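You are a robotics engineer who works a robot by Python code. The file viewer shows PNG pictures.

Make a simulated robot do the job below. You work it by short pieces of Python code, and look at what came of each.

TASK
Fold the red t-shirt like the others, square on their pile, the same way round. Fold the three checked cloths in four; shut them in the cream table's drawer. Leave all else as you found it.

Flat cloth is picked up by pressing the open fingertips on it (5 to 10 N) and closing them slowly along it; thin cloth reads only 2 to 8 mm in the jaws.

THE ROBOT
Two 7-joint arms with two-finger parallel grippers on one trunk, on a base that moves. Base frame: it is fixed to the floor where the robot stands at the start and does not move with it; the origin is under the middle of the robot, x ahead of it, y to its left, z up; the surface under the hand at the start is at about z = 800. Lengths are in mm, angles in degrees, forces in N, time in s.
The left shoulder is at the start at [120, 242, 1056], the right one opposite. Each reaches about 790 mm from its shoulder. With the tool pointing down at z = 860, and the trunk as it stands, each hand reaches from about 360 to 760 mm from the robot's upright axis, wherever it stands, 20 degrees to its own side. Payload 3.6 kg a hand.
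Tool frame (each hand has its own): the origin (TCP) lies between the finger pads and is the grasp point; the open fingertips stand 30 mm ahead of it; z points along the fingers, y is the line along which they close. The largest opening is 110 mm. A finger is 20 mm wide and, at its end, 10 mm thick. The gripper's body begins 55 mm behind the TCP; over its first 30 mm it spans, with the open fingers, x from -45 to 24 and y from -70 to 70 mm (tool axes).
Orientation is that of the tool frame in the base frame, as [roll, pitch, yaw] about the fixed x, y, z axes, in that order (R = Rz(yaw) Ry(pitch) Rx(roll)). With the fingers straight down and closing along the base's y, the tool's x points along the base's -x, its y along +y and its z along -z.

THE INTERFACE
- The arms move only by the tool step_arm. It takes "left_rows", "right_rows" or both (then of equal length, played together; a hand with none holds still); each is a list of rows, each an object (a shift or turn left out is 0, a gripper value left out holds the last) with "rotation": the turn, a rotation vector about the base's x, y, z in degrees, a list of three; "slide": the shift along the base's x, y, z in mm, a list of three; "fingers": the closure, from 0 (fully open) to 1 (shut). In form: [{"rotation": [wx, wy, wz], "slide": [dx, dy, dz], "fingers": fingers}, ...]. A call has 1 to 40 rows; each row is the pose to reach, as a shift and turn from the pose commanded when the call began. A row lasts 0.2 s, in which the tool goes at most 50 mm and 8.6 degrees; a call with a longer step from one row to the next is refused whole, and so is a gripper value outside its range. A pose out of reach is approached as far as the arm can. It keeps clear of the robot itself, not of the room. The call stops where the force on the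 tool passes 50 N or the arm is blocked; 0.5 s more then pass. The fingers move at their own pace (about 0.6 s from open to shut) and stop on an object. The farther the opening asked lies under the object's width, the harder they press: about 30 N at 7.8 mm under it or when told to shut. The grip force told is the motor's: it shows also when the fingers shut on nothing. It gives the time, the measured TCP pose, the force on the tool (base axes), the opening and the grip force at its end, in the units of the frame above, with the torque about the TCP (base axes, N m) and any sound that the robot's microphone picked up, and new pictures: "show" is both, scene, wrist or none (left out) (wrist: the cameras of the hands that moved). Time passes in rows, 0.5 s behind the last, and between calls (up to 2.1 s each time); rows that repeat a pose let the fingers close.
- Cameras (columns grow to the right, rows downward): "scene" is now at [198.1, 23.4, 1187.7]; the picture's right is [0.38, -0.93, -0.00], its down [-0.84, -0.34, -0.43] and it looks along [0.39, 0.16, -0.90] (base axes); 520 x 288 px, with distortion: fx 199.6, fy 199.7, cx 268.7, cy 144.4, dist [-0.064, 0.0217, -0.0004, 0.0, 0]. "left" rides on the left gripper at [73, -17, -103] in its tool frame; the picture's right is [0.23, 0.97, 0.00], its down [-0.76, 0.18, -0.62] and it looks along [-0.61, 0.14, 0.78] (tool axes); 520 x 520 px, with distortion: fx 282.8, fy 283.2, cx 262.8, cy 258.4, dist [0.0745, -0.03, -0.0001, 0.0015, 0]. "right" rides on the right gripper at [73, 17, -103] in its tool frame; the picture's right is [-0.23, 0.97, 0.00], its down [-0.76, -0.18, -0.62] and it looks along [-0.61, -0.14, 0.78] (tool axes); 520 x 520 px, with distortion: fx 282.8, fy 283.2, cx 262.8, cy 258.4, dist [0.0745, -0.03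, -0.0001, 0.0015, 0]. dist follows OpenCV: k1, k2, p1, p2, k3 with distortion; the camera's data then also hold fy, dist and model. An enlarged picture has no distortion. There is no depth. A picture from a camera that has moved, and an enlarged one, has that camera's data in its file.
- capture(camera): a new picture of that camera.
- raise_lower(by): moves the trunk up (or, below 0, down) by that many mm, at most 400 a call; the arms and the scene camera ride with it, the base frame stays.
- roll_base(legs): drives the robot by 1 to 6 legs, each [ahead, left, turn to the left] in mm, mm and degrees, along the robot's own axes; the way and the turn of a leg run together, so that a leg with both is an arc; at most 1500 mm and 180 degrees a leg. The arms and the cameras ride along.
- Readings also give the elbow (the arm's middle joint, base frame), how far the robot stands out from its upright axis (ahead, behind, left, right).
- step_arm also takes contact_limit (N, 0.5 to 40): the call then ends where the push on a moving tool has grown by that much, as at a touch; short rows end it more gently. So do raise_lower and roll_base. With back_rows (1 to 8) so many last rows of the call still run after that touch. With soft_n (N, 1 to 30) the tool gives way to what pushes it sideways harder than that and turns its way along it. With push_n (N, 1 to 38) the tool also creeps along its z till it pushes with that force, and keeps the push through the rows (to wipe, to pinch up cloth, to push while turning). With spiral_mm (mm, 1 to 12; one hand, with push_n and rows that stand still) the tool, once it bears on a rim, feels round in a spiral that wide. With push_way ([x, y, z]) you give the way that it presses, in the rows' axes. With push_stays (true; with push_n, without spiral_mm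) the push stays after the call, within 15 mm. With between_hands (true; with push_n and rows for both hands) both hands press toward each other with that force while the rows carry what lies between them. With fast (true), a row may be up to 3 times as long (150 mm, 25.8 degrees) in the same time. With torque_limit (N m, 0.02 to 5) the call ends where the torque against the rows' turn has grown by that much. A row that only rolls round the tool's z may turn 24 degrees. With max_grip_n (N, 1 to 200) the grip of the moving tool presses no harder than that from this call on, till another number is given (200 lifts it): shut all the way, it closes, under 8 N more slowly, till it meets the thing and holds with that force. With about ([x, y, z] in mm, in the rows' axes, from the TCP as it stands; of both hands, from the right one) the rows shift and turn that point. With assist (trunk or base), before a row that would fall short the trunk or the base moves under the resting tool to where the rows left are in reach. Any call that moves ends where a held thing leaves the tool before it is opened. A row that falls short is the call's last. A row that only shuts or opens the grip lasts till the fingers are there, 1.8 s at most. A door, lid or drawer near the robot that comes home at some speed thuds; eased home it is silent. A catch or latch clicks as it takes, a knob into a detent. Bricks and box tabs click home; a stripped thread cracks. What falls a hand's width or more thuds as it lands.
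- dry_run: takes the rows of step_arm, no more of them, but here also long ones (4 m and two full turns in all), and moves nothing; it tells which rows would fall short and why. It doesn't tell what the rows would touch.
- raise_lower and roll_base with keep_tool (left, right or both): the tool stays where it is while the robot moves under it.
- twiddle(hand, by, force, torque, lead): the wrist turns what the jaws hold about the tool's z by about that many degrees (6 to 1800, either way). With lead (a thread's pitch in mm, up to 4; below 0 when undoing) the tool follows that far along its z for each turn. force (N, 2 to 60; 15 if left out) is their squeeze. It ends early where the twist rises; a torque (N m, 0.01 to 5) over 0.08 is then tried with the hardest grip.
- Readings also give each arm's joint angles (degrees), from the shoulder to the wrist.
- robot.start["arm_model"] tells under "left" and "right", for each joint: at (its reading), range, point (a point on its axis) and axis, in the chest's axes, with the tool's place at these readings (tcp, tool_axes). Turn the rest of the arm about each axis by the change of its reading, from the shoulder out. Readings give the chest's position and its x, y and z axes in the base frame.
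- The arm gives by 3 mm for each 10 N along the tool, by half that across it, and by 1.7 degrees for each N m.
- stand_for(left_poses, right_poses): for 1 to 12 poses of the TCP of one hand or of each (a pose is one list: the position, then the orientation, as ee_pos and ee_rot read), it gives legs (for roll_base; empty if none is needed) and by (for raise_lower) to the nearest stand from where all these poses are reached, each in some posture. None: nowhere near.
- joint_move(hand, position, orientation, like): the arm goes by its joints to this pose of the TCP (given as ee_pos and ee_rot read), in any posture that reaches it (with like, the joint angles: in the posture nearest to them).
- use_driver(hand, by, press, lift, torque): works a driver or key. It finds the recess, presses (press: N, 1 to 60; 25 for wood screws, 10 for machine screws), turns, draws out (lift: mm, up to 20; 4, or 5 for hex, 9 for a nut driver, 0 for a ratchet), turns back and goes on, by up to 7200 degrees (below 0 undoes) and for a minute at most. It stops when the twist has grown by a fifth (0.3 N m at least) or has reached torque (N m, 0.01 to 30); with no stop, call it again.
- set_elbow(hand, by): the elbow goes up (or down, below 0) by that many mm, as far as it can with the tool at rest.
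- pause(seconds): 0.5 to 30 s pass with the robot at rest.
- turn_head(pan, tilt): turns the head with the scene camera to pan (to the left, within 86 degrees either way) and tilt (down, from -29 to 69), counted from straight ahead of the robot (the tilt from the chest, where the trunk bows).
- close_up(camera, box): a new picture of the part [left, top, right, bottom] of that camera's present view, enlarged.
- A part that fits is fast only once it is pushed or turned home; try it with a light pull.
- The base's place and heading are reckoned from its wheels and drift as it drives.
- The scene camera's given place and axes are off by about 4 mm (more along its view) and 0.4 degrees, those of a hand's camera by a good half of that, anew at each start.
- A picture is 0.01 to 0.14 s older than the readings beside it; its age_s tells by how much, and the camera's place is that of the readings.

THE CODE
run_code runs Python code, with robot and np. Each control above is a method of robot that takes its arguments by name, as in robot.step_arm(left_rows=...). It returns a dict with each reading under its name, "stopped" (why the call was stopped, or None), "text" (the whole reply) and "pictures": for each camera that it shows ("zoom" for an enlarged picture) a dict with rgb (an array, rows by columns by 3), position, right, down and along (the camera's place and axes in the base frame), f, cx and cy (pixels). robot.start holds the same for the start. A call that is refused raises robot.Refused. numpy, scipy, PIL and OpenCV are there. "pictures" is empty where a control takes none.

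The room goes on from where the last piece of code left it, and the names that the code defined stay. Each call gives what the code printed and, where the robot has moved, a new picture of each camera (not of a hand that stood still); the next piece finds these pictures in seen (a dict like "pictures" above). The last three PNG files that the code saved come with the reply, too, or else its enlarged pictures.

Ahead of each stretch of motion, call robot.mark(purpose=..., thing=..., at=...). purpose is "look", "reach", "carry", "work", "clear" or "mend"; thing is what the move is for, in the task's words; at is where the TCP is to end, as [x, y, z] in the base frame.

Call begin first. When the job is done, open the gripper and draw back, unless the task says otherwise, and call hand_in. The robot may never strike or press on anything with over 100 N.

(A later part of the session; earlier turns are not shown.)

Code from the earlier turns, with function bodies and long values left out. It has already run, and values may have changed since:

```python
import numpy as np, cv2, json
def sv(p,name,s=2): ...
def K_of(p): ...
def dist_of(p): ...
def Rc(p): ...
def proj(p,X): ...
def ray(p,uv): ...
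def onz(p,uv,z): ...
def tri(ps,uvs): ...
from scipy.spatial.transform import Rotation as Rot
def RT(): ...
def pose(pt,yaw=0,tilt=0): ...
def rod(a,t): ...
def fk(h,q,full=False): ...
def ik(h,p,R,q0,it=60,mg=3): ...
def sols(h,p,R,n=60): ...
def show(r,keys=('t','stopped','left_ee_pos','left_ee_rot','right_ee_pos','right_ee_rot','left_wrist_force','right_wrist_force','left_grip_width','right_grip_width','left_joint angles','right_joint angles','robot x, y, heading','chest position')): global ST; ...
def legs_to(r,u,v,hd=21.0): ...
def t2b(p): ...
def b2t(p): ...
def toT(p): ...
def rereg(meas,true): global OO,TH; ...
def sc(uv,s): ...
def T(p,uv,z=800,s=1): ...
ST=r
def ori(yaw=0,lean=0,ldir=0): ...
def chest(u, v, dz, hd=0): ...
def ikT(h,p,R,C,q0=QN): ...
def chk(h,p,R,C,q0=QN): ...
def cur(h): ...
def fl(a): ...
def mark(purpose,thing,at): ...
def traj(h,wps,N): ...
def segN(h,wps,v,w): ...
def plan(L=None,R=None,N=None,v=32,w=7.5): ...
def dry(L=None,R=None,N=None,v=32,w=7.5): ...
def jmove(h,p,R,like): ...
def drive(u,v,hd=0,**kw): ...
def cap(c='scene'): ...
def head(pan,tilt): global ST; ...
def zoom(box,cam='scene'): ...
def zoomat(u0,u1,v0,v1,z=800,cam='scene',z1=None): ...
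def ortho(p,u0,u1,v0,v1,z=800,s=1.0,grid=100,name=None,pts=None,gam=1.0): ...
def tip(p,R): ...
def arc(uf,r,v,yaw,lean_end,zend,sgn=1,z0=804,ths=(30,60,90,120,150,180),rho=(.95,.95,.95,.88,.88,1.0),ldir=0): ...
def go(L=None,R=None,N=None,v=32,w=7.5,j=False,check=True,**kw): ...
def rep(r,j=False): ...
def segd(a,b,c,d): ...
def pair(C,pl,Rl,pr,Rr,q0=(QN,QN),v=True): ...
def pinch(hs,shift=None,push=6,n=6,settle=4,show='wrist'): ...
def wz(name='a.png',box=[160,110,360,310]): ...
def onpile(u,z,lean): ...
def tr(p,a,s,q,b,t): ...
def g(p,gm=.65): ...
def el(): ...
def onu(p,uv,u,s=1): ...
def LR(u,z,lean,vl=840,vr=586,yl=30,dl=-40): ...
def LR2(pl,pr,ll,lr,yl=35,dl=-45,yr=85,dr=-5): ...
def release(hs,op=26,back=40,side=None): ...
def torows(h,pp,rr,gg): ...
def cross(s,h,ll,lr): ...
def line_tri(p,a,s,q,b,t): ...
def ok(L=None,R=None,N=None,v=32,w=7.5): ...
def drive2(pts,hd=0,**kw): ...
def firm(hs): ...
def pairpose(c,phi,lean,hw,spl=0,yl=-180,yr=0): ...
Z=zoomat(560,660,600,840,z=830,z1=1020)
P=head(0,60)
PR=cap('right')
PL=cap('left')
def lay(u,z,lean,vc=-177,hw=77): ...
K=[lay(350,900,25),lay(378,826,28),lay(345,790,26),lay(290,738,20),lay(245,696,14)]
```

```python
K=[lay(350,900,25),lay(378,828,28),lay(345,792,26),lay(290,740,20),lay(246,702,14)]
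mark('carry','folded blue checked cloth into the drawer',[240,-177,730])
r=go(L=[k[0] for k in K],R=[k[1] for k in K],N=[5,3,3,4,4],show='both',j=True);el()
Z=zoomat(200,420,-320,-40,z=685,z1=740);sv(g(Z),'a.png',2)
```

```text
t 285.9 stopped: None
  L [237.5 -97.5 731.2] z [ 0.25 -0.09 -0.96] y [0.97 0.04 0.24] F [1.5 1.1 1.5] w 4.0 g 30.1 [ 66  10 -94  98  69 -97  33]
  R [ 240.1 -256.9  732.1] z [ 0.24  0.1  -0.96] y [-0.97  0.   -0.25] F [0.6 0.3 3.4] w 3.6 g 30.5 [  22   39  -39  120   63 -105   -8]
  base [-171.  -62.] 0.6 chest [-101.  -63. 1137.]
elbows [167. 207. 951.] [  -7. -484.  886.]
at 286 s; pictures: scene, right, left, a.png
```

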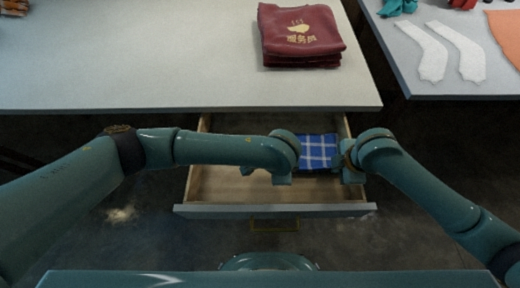

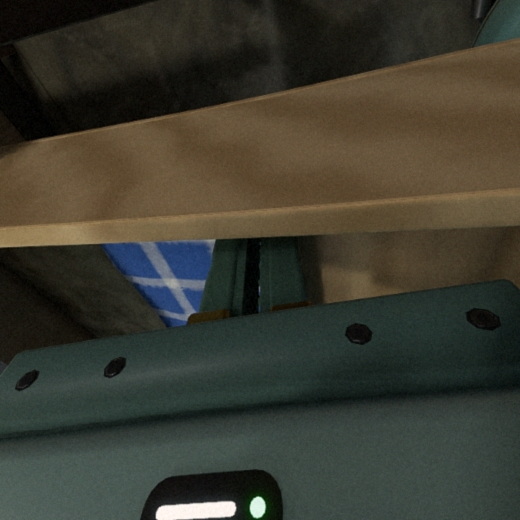

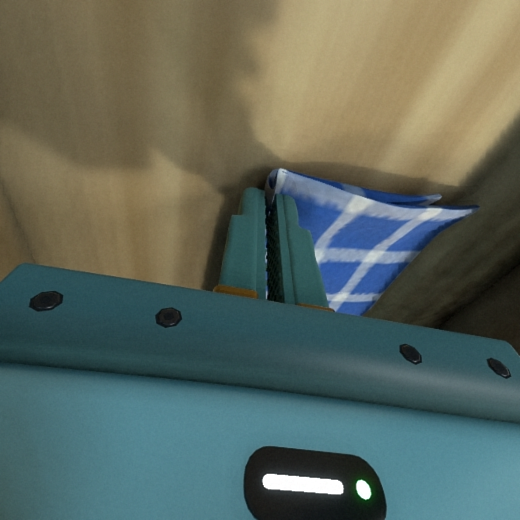

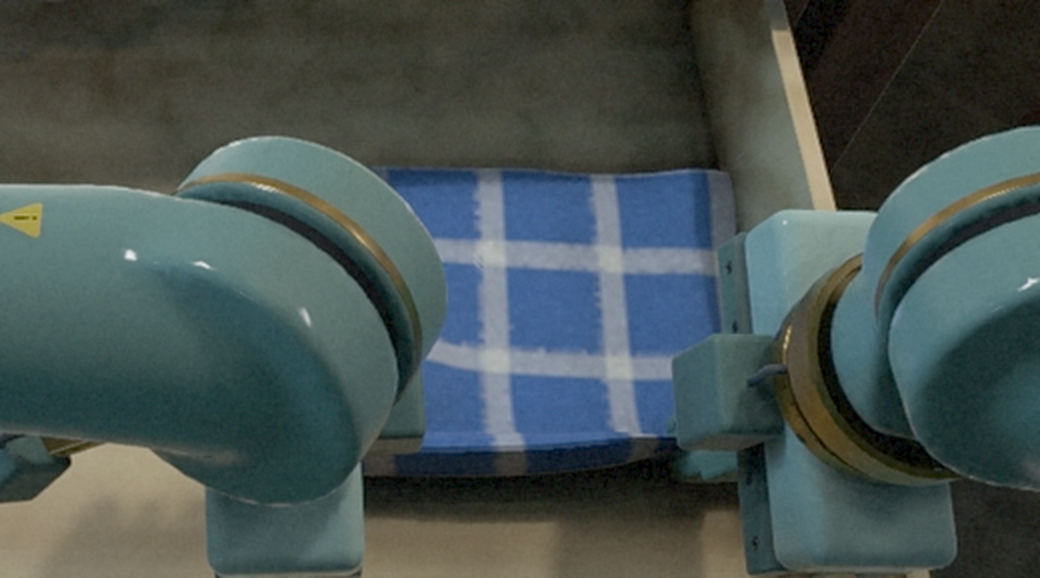

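```python
mark('clear','folded blue checked cloth',[270,150,960])
pl,Rl=cur('L');pr,Rr=cur('R')
r=go(L=[(pl+[7,0,4],None,30),(pl+[-8,3,55],None,32),([250,-20,880],ori(-90,10),34),([280,170,955],ori(-90),34)],R=[(pr+[7,0,4],None,30),(pr+[-8,0,55],None,32),([250,-260,880],ori(90,10),34),([280,-290,955],ori(90,5),34)],N=[3,3,4,6],show='both',j=True);el()
Z=zoomat(170,420,-320,-20,z=690,z1=720);sv(g(Z),'a.png',2.5);Zblue=Z
ortho([cap(),Z],150,450,-330,180,s=2.5,grid=50,name='b.png',z=703,gam=.7)
```

```text
t 289.8 stopped: None
  L [279.7 170.9 954.2] z [-0.   -0.01 -1.  ] y [ 1. -0. -0.] F [ 0.7  0.6 -2.5] w 33.6 g 0.1 [  92   52  -77  117  129 -120   14]
  R [ 280.  -291.   953.7] z [ 0.09  0.01 -1.  ] y [-1.   -0.   -0.09] F [0.4 0.4 0. ] w 33.6 g 0.1 [  72   50  -52  122  131 -140   28]
  base [-171.  -62.] 0.6 chest [-101.  -63. 1138.]
elbows [ 122.  412. 1108.] [ 125. -525. 1041.]
at 290 s; pictures: scene, right, left, a.png, b.png
```

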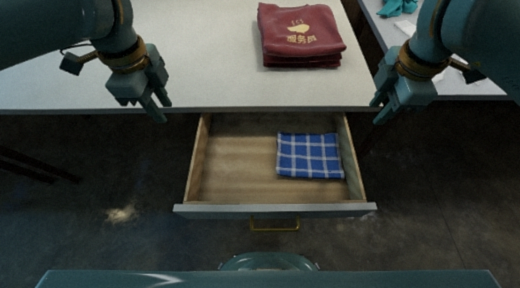

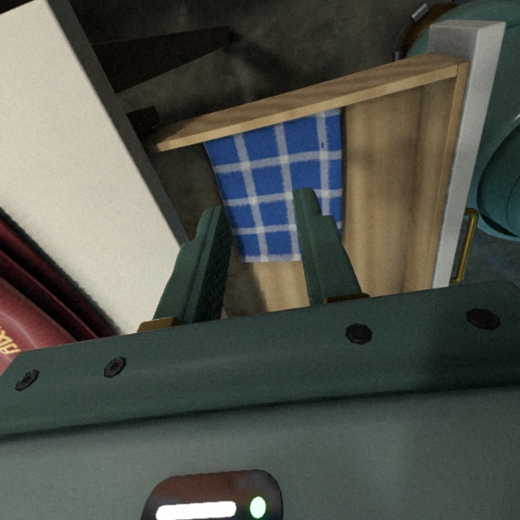

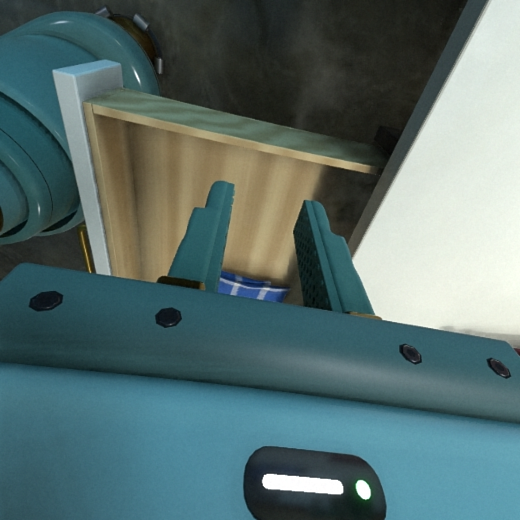

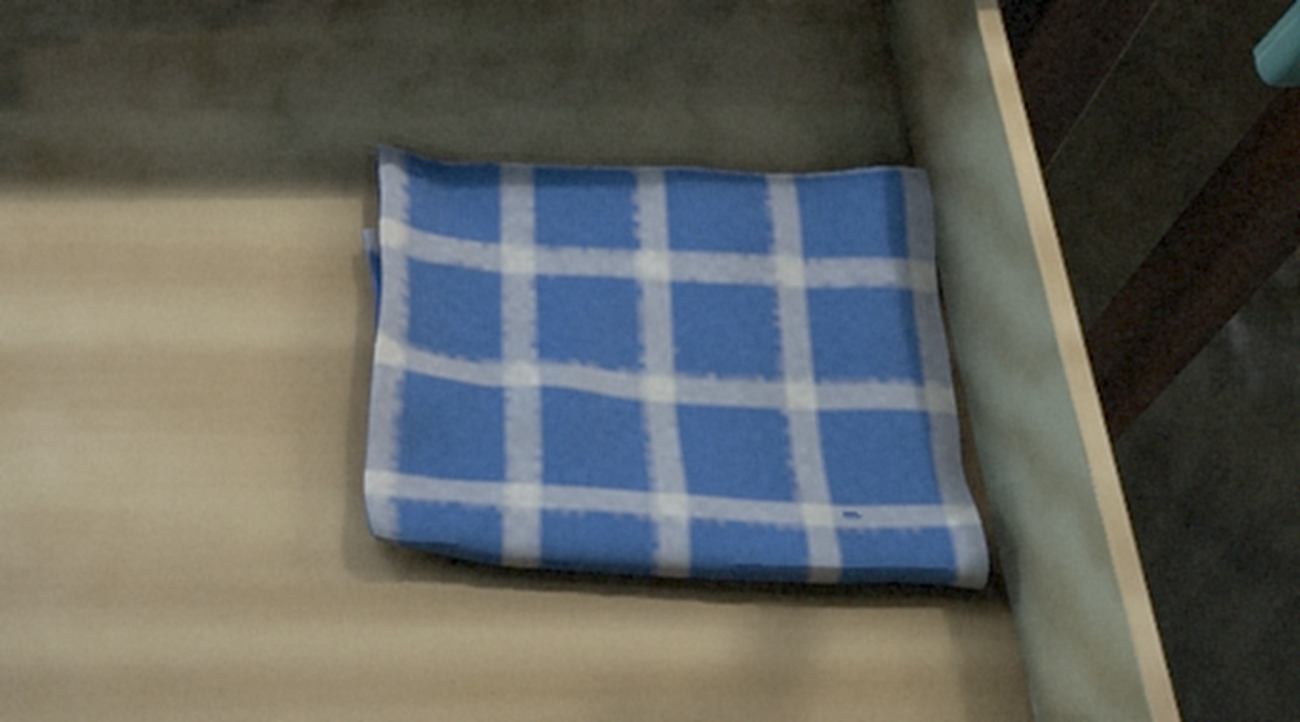

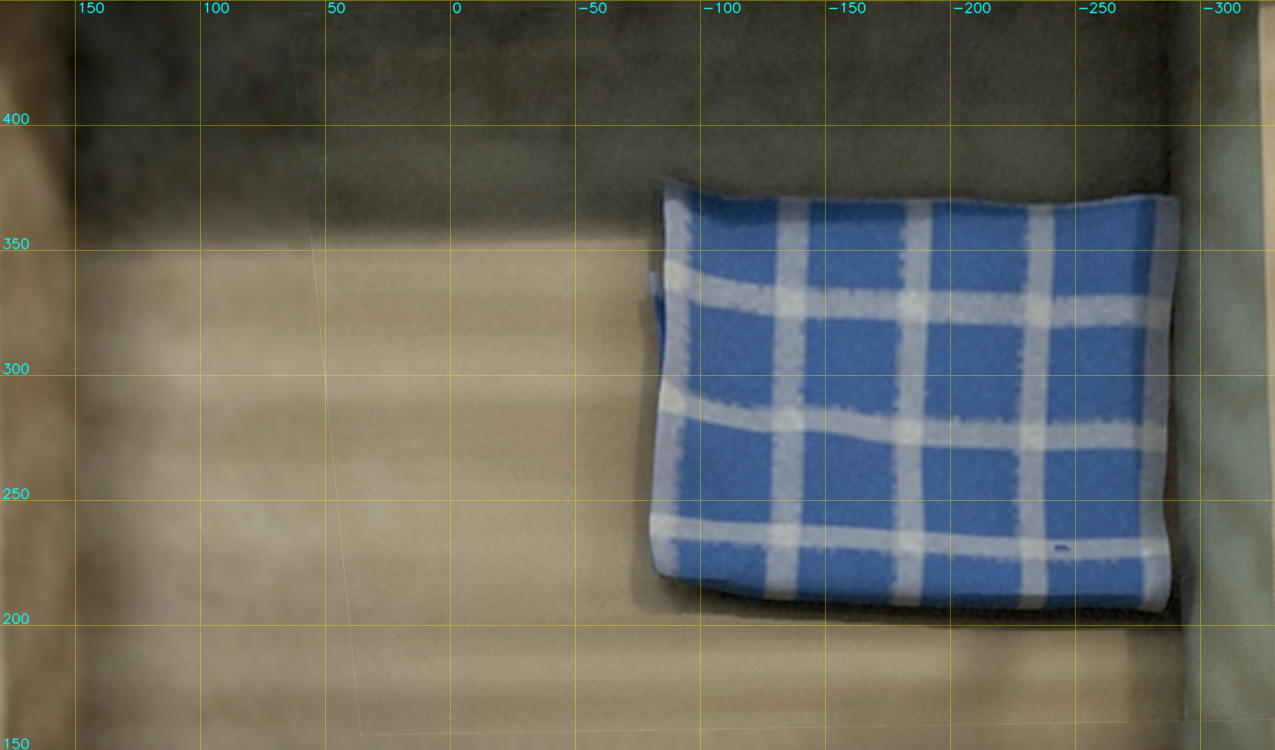

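```python
mark('reach','green checked cloth',[650,1130,950])
drive2([(-130,420),(180,880)])
P=head(20,45);sv(g(P),'a.png',2.5)
Z=zoomat(630,900,1030,1350,z1=860);sv(g(Z),'b.png',2.5)
print(T(P,[[100,200]]))
ortho([P],330,1200,700,1450,s=1.2,grid=50,name='c.png',z=803,gam=.7)
```

```text
t 297.2 stopped: None
  L [ 628.9 1100.8  954. ] z [-0. -0. -1.] y [ 1.   -0.01 -0.  ] F [ 0.7  1.1 -2.2] w 33.6 g 0.1 [  92   52  -77  117  129 -120   14]
  R [626.  639.5 954.1] z [ 0.08  0.   -1.  ] y [-1.    0.   -0.08] F [ 0.6  0.2 -0.1] w 33.6 g 0.1 [  72   50  -52  122  131 -140   28]
  base [178. 869.] 0.5 chest [ 247.  869. 1138.]
[[ 441. 1437.  800.]]
at 298 s; pictures: scene, right, left, a.png, b.png, c.png
```

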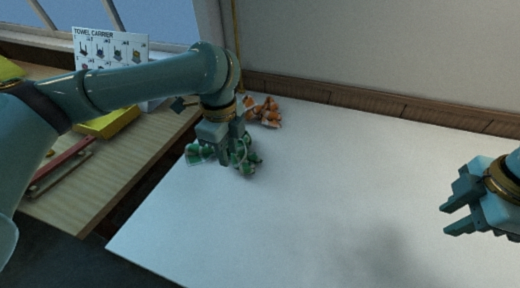

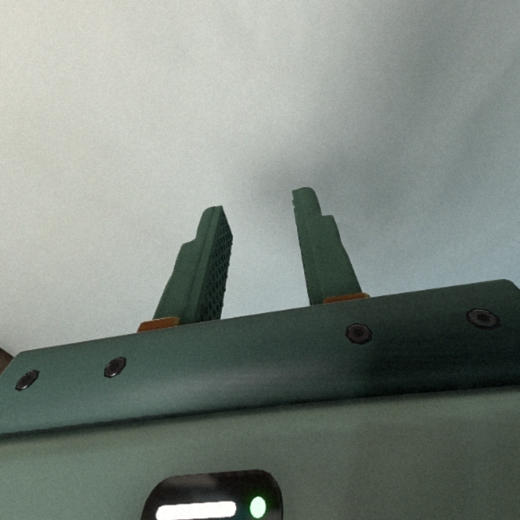

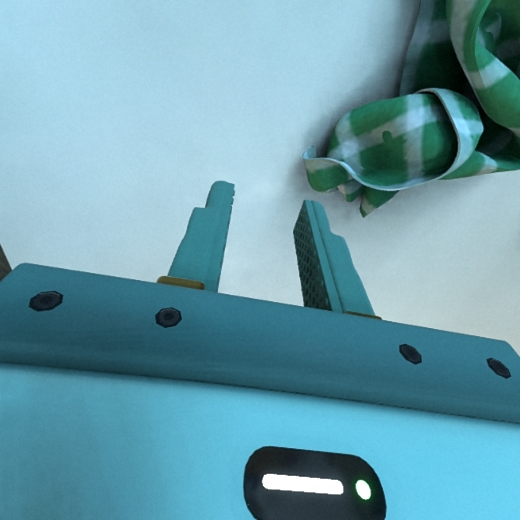

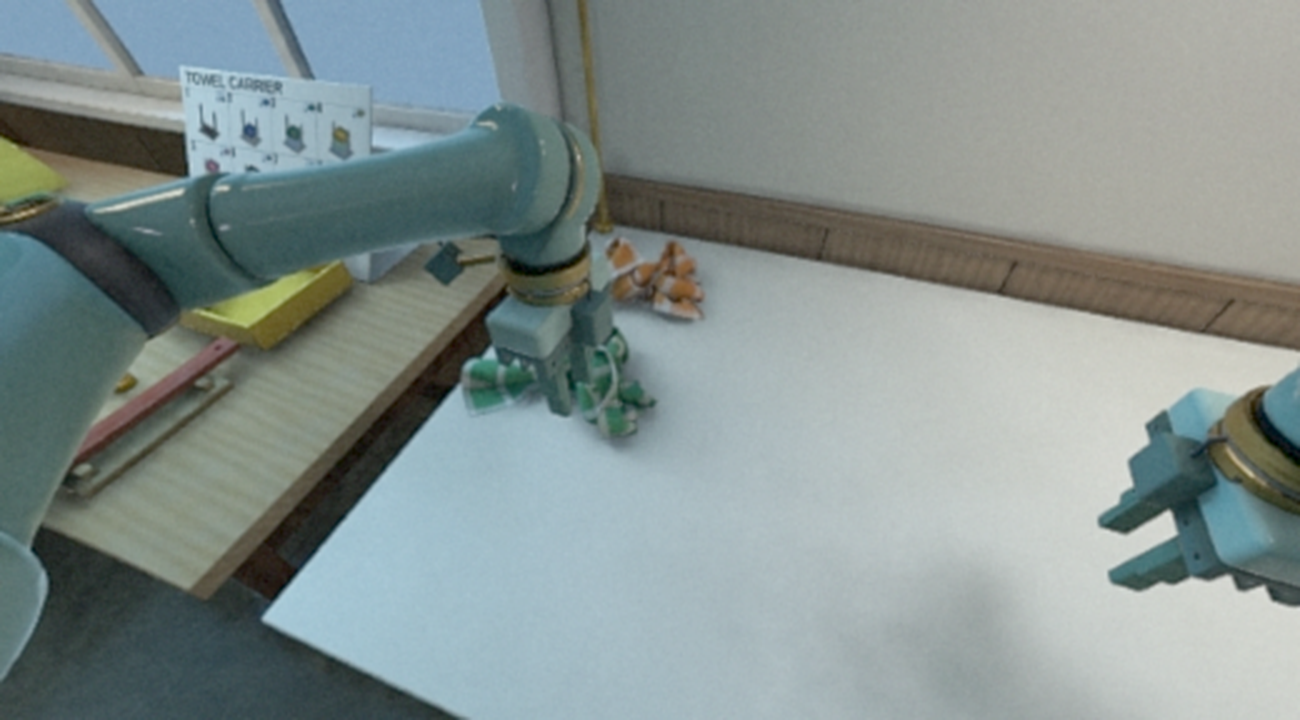

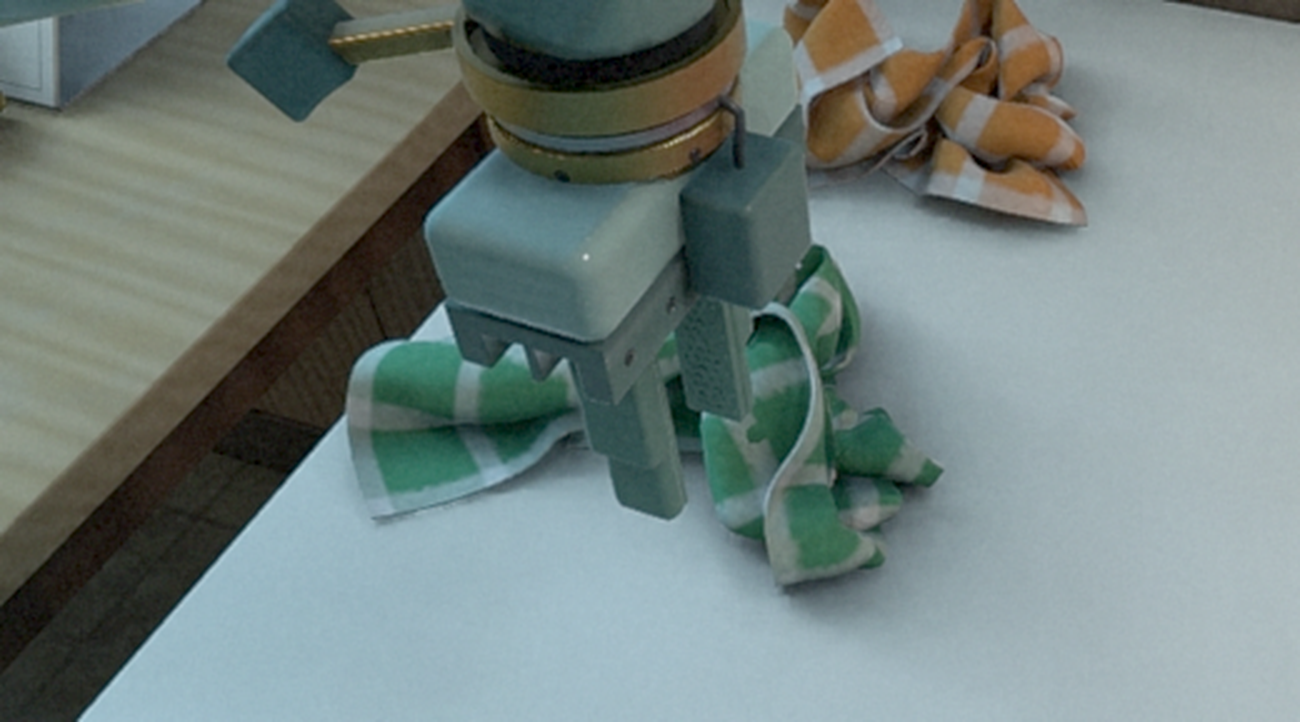

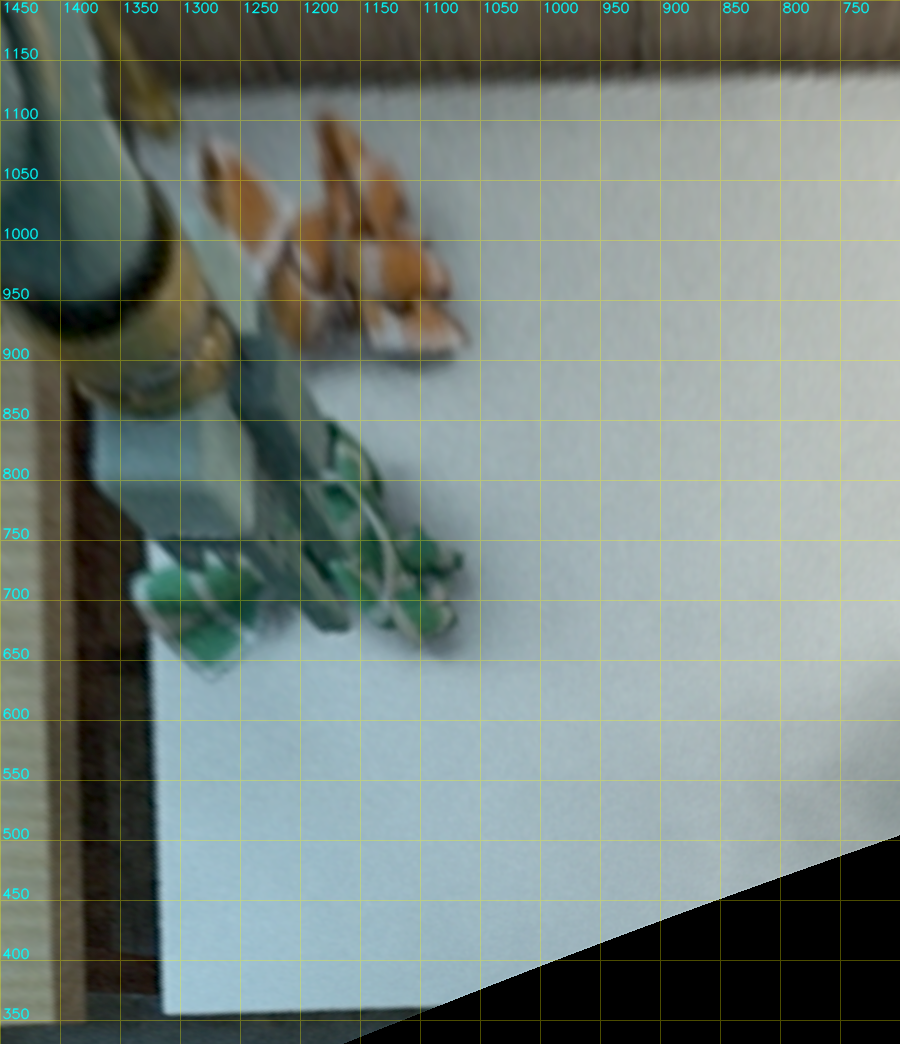

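```python
cn=T(Z,[[374,519]],803,2.5)[0];print(cn);cnb=t2b(cn+[7,0,0])
rereg([[363,1315],[370,1080],[1143,1100]],[[388,1313],[388,1078],[1161,1076]])
cn=b2t(cnb);print(cn)
A=ori(-88,4,2)
r=go(L=[(cn+[0,-60,130],),(tip(cn+[8,0,45],A),A,34)],N=[4,4],show='both',j=True);el()
PL=cap('left')
ortho([PL],cn[0]-70,cn[0]+130,cn[1]-120,cn[1]+80,s=4,grid=20,name='a.png',z=803,gam=.7)
```

```text
[ 630. 1272.  803.]
TH 23.470476045464864 [ 20.79206073 -10.24933709   0.        ] res [[-0.3, 0.1], [0.0, -0.0], [0.3, -0.1]]
[ 660.38319119 1262.28999909  803.        ]
t 300.5 stopped: None
  L [ 665.4 1262.6  877.2] z [ 0.07  0.   -1.  ] y [1.   0.03 0.07] F [ 0.6  0.8 -1.7] w 33.6 g 0.1 [  74   73  -69  107  110 -101  -23]
  R [630.9 630.2 954.3] z [ 0.08  0.   -1.  ] y [-1.    0.03 -0.08] F [-0.1  0.  -0.1] w 33.6 g 0.0 [  72   50  -52  122  131 -140   28]
  base [190. 873.] -1.2 chest [ 258.  871. 1138.]
elbows [ 398. 1399. 1088.] [ 468.  402. 1043.]
at 300 s; pictures: scene, left, a.png
```

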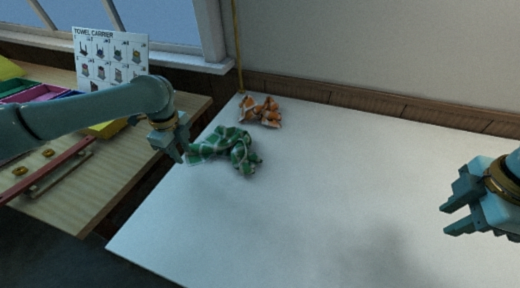

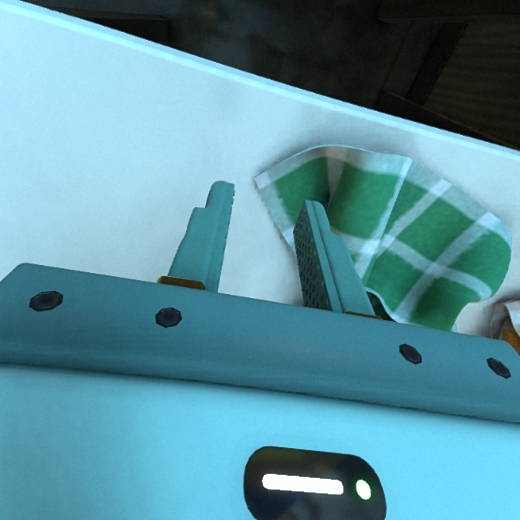

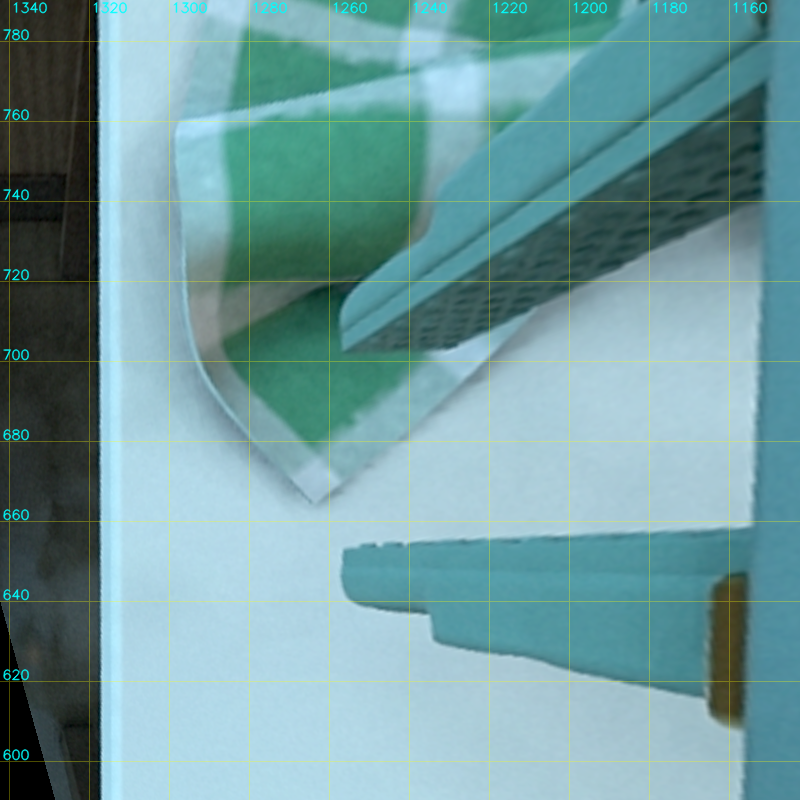

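```python
A=ori(-90,4,0)
go(L=[(tip([674,1263,809],A),A,34)],N=[3])
mark('work','green checked cloth: pinch corner',[686,1263,834])
r=pinch('L',{'L':[13,0,0.9]},settle=4,n=5);firm('L')
sv(zoom([160,110,360,310],'left'),'a.png',1.3)
```

```text
t 301.4 stopped: None
  L [ 673.2 1262.7  839.3] z [ 0.07 -0.   -1.  ] y [1.   0.01 0.07] F [ 0.5  1.  -2. ] w 33.6 g 0.0 
  R [631.  630.2 954.2] z [ 0.08  0.   -1.  ] y [-1.    0.03 -0.08] F [0.1 0.3 0.1] w 33.6 g 0.0 
t 304.0 stopped: None
  L [ 686.3 1262.   834.5] z [ 0.07 -0.   -1.  ] y [1.   0.   0.07] F [-1.   0.3  6.4] w 2.0 g 30.3 
  R [630.4 629.6 953.9] z [ 0.08  0.   -1.  ] y [-1.    0.03 -0.08] F [0.1 0.3 0.2] w 33.6 g 0.1
at 304 s; pictures: scene, left, a.png
```

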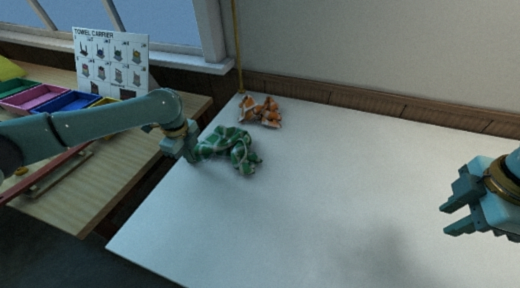

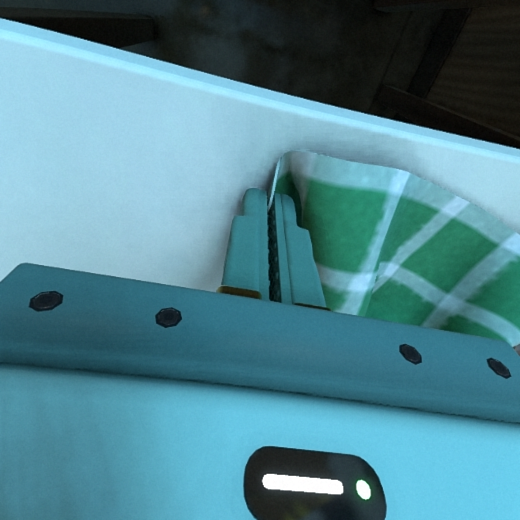

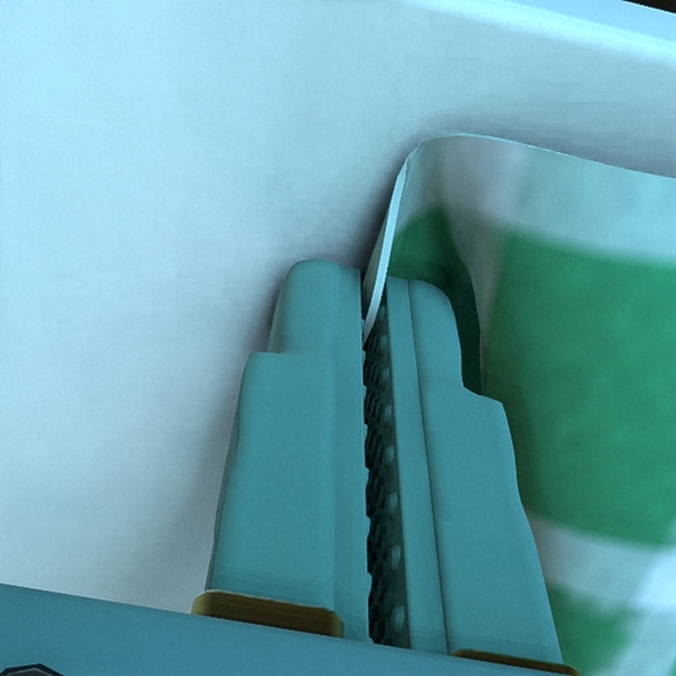

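```python
mark('carry','green checked cloth: hang by a corner',[700,985,1285])
A=ori(-90,55,-10);B=ori(90,55,90)
r=go(L=[([695,1240,930],ori(-90,8,0)),([705,1110,1140],ori(-90,35,-10)),(tip([715,975,1275],A),A),(None,)],R=[([640,650,965],ori(90,20,90)),([670,700,985],ori(90,45,90)),([690,715,990],B),(None,)],N=[3,7,7,2],show='both',j=True)
P=head(12,36)
Z1=zoom([170,20,350,120]);Z2=zoom([170,100,350,200]);Z3=zoom([170,170,350,270])
sv(np.vstack([g(Z1),g(Z2),g(Z3)]),'a.png',1.6)
Zr=zoom([120,30,420,330],'right');sv(g(Zr),'b.png',1.8)
```

```text
t 308.5 stopped: None
  L [ 690.8  979.9 1288.5] z [ 0.81 -0.14 -0.57] y [0.59 0.08 0.81] F [ 0.   1.1 -2.2] w 2.4 g 29.6 [ 126   34  -65  113  115 -123   28]
  R [690.5 715.5 989.7] z [-0.    0.82 -0.57] y [-1.  0.  0.] F [ 0.3  0.3 -0.1] w 33.6 g 0.1 [  50   30  -18  102  132 -115   -8]
  base [190. 873.] -1.2 chest [ 259.  871. 1138.]
at 311 s; pictures: scene, right, left, a.png, b.png
```

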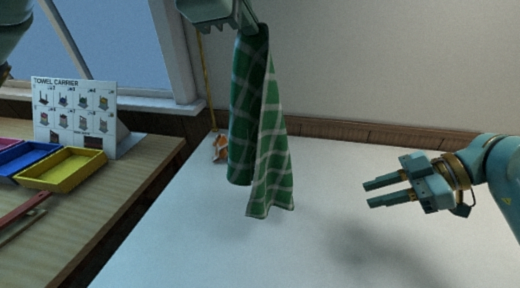

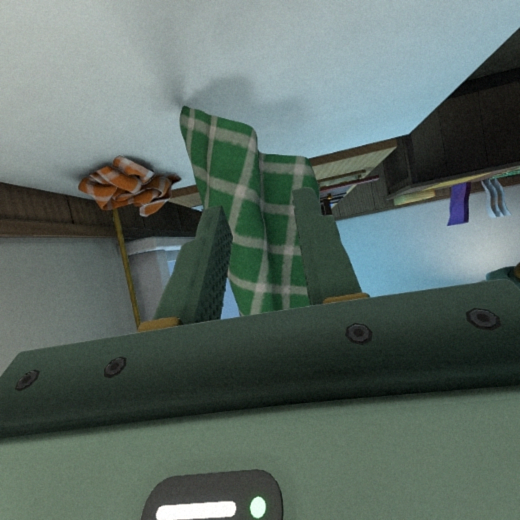

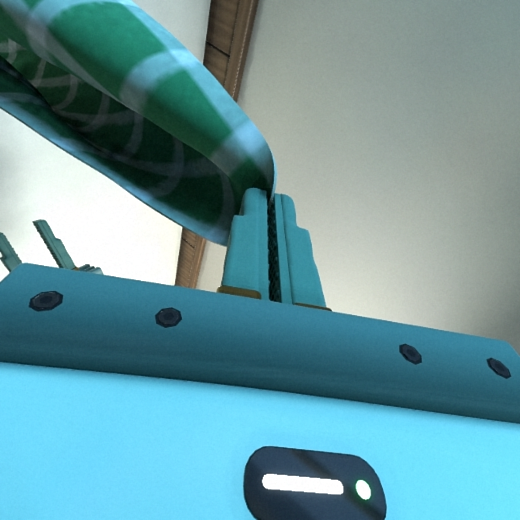

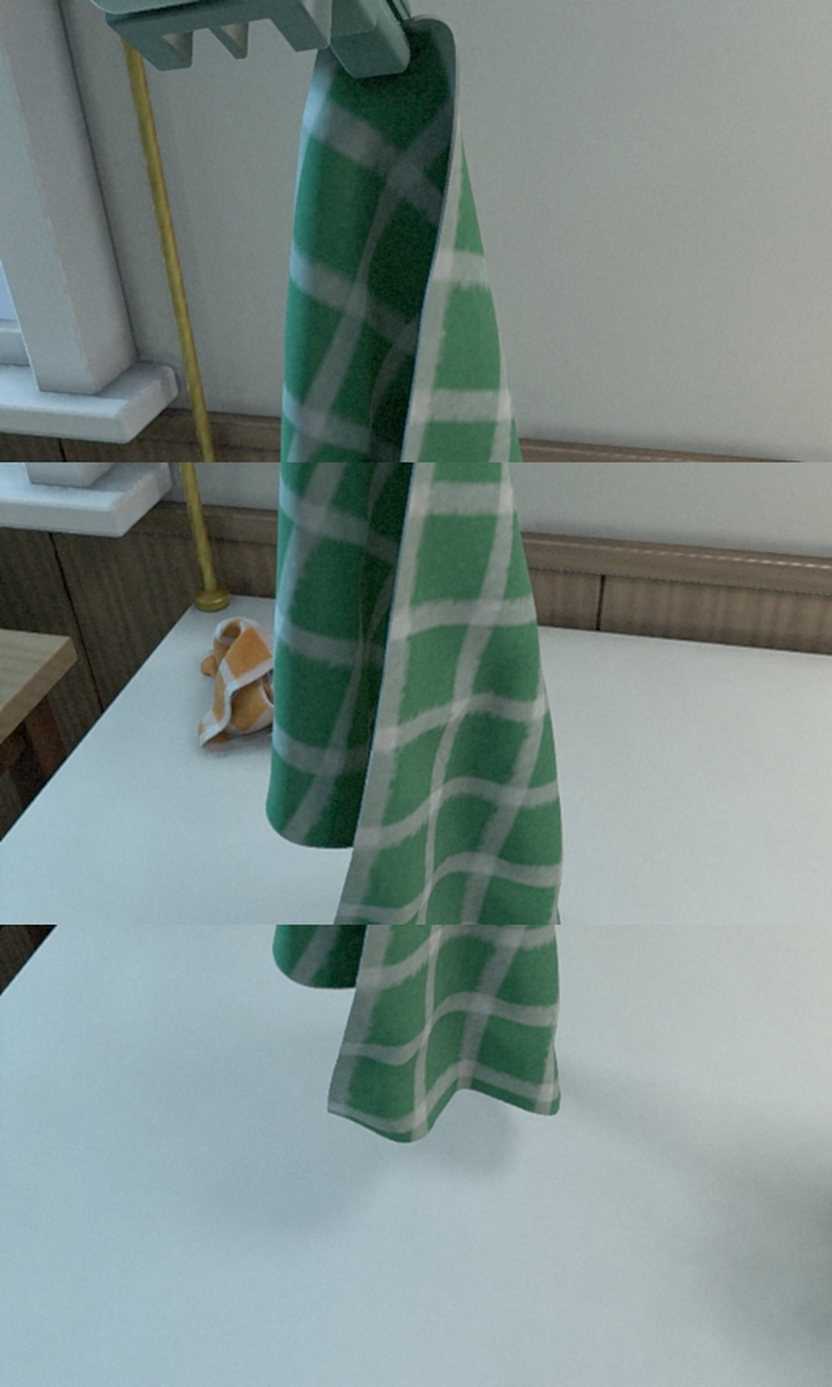

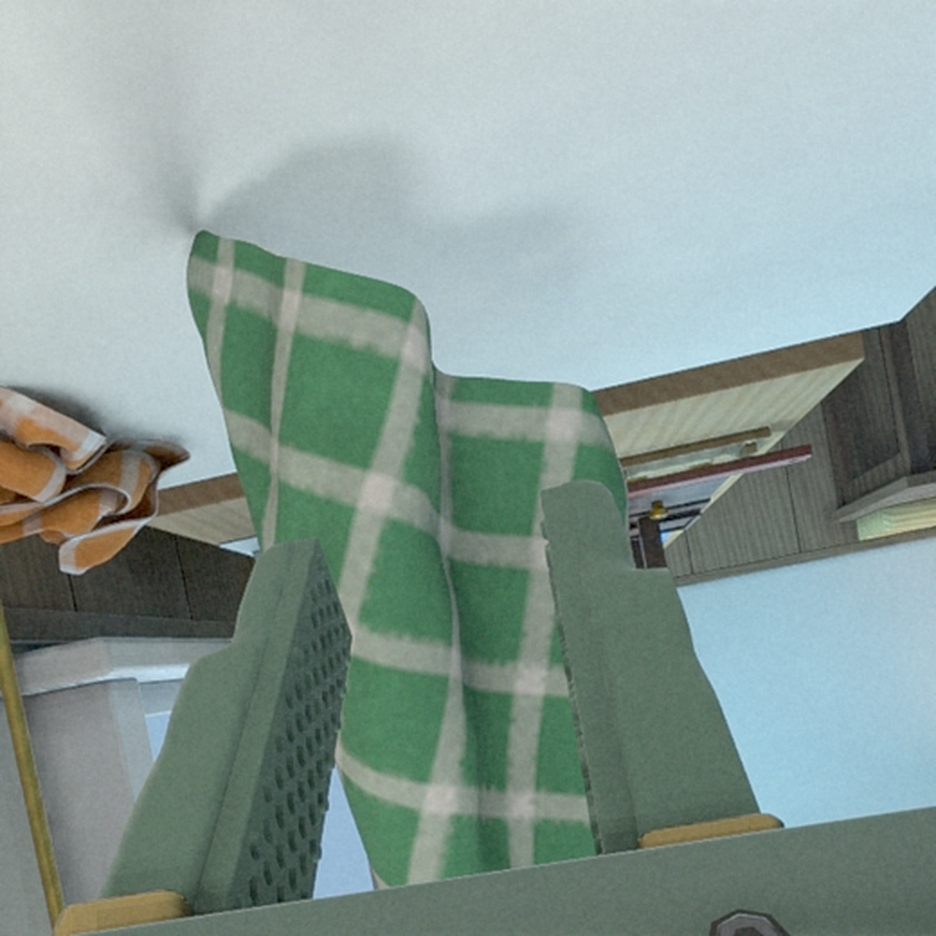

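```python
Z3=zoom([232,180,312,225]);Zr=zoom([160,85,340,265],'right')
sv(g(Z3),'a.png',2);sv(g(Zr),'b.png',1.8)
for yw,v_ in[(50,1000),(60,1050),(70,1080),(80,1100)]:
    A=ori(-90+yw+10,55,yw);print(yw,v_,ok(L=[(tip([715,v_,1290],A),A)])[:150])
```

```text
50 1000 every row is in reach
60 1050 every row is in reach
70 1080 every row is in reach
80 1100 left hand would fall short: row 12 (row 12: joint 3, 5 at its end (1 is at the shoulder); short by 3.0 mm and 4.0 degrees; the last pose is in reach w
at 312 s; pictures: scene, a.png, b.png
```

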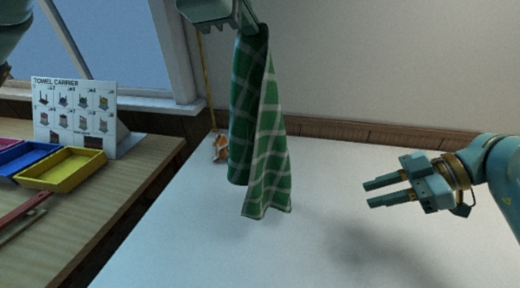

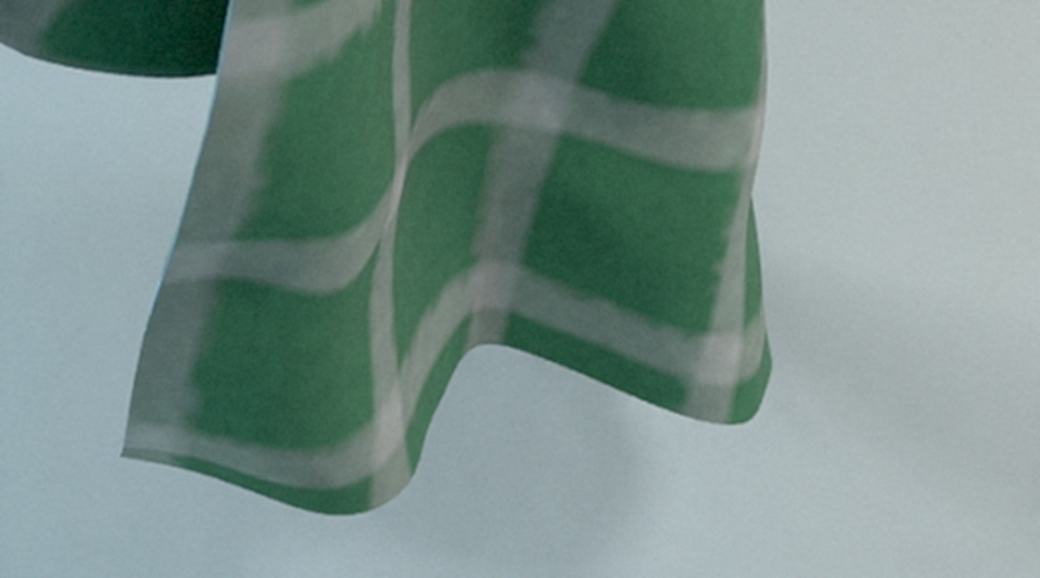

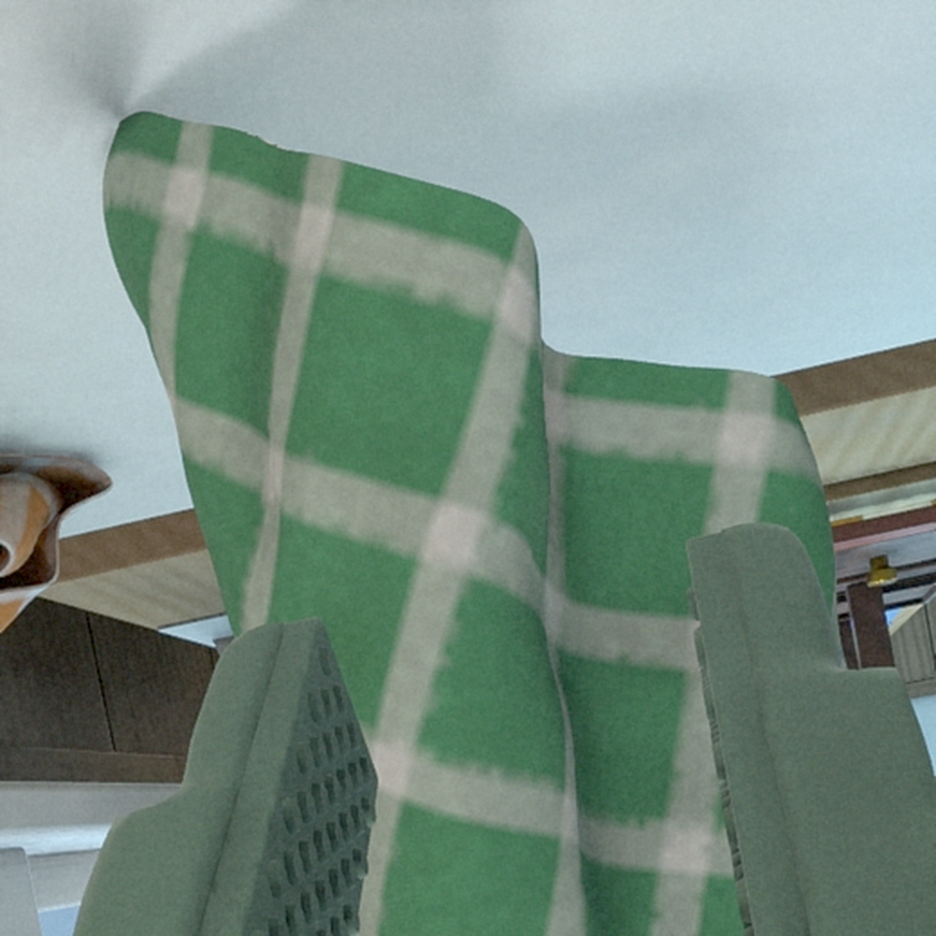

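```python
import inspect
ps=cap('scene'); pr=cap('right'); pl=cap('left')
sv(ps['rgb'],'a.png',2); sv(pr['rgb'],'b.png',1.5); sv(pl['rgb'],'c.png',1.5)
```

```text
at 312 s; pictures: a.png, b.png, c.png
```

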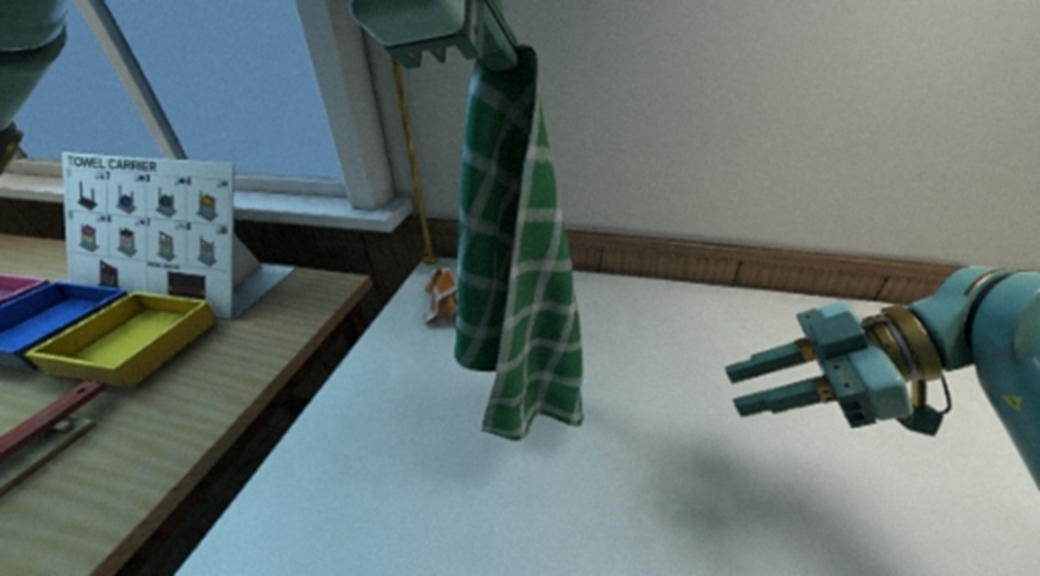

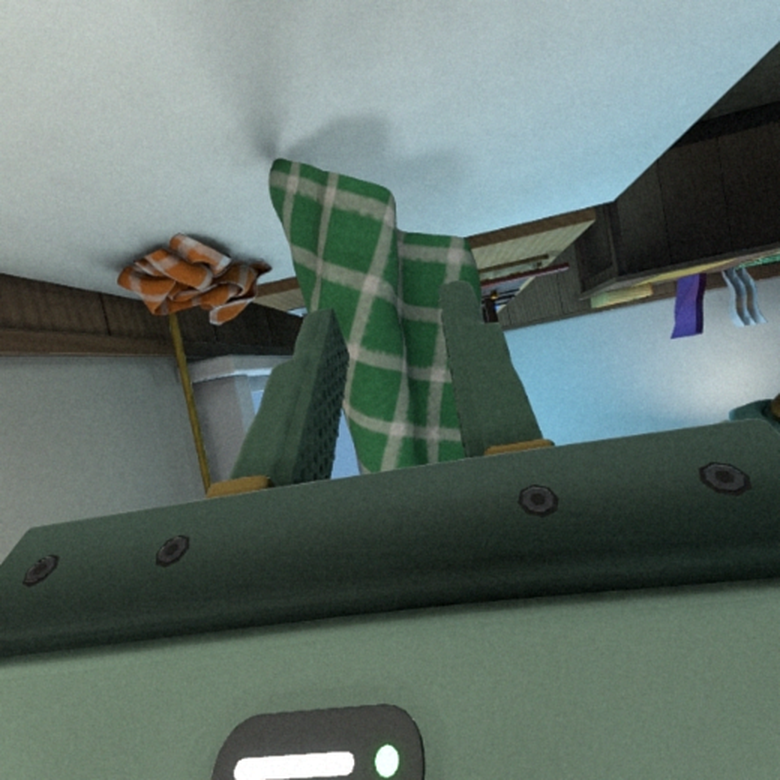

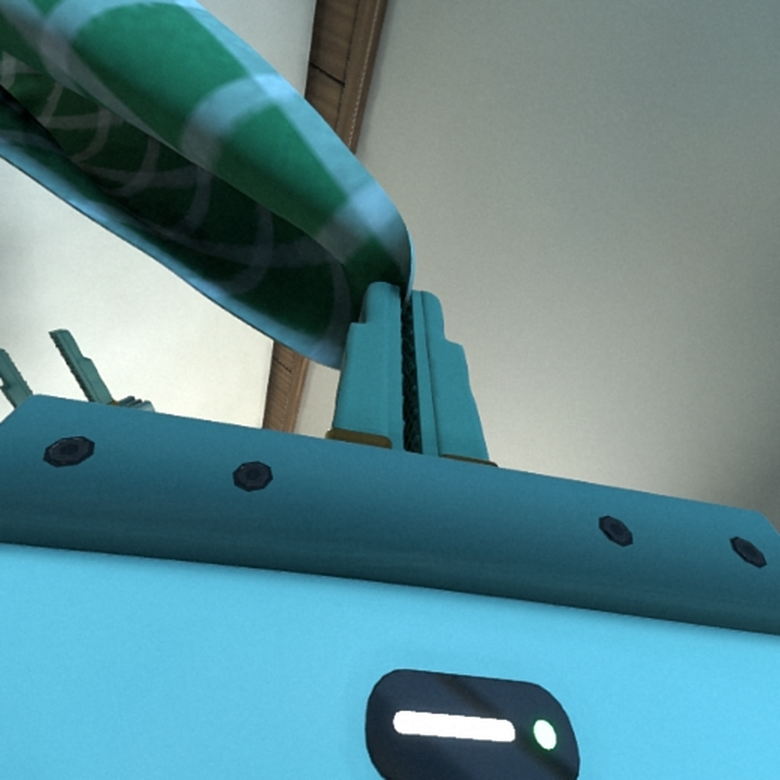

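```python
zs=zoom([215,150,305,240]); zr=zoom([165,85,345,265],'right')
print(zs['rgb'].shape,zr['rgb'].shape)
sv(g(zs),'a.png',1.5); sv(g(zr),'b.png',1.5)
print(cur('L'),cur('R')); print(el()); print(ST['text'])
```

```text
(289, 520, 3) (520, 520, 3)
(array([ 690.57504032,  979.55240472, 1288.9       ]), array([[ 0.07023997,  0.58758029,  0.8061115 ],
       [ 0.9870297 ,  0.07600586, -0.14140535],
       [-0.1443562 ,  0.8055883 , -0.57462055]])) (array([690.51707684, 715.53186264, 989.7       ]), array([[-0.0017066 , -0.99999463, -0.0027987 ],
       [-0.5735739 , -0.00131371,  0.81915277],
       [-0.81915204,  0.00300323, -0.57356857]]))
elbows [ 527. 1261. 1261.] [464. 475. 940.]
None
t: 309.6
left_ee_pos: [264.1, 1163.3, 1288.9]
left_ee_rot: [125.5, 8.3, 109.4]
left_wrist_force: [-0.2, 1.1, -2.1]
left_torque: [-0.06, -0.19, -0.19]
left_grip_width: 2.4
left_grip_force: 30.4
left_joint angles: [126.2, 34.2, -64.6, 112.6, 114.8, -122.6, 28.2]
left_elbow: [1.9, 1355.9, 1261.2]
right_ee_pos: [369.2, 921.1, 989.7]
right_ee_rot: [179.7, 55.0, -66.7]
right_wrist_force: [0.0, 0.4, 0.0]
right_torque: [0.01, -0.05, 0.04]
right_grip_width: 33.6
right_grip_force: 0.1
right_joint angles: [50.5, 30.5, -17.6, 101.6, 131.5, -115.3, -7.5]
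right_elbow: [256.9, 610.0, 939.8]
trunk travel left (down, up): [-251.0, 512.0]
robot x, y, heading: [-152.1, 866.2, 22.3]
stands out: [560.0, 320.0, 470.0, 470.0]
chest position: [-88.8, 891.6, 1138.1]
chest axes: [[0.9072, 0.3726, -0.1953], [-0.3799, 0.925, 0.0], [0.1807, 0.0742, 0.9807]]
head pan, tilt: [12.0, 36.0]
at 312 s; pictures: a.png, b.png
```

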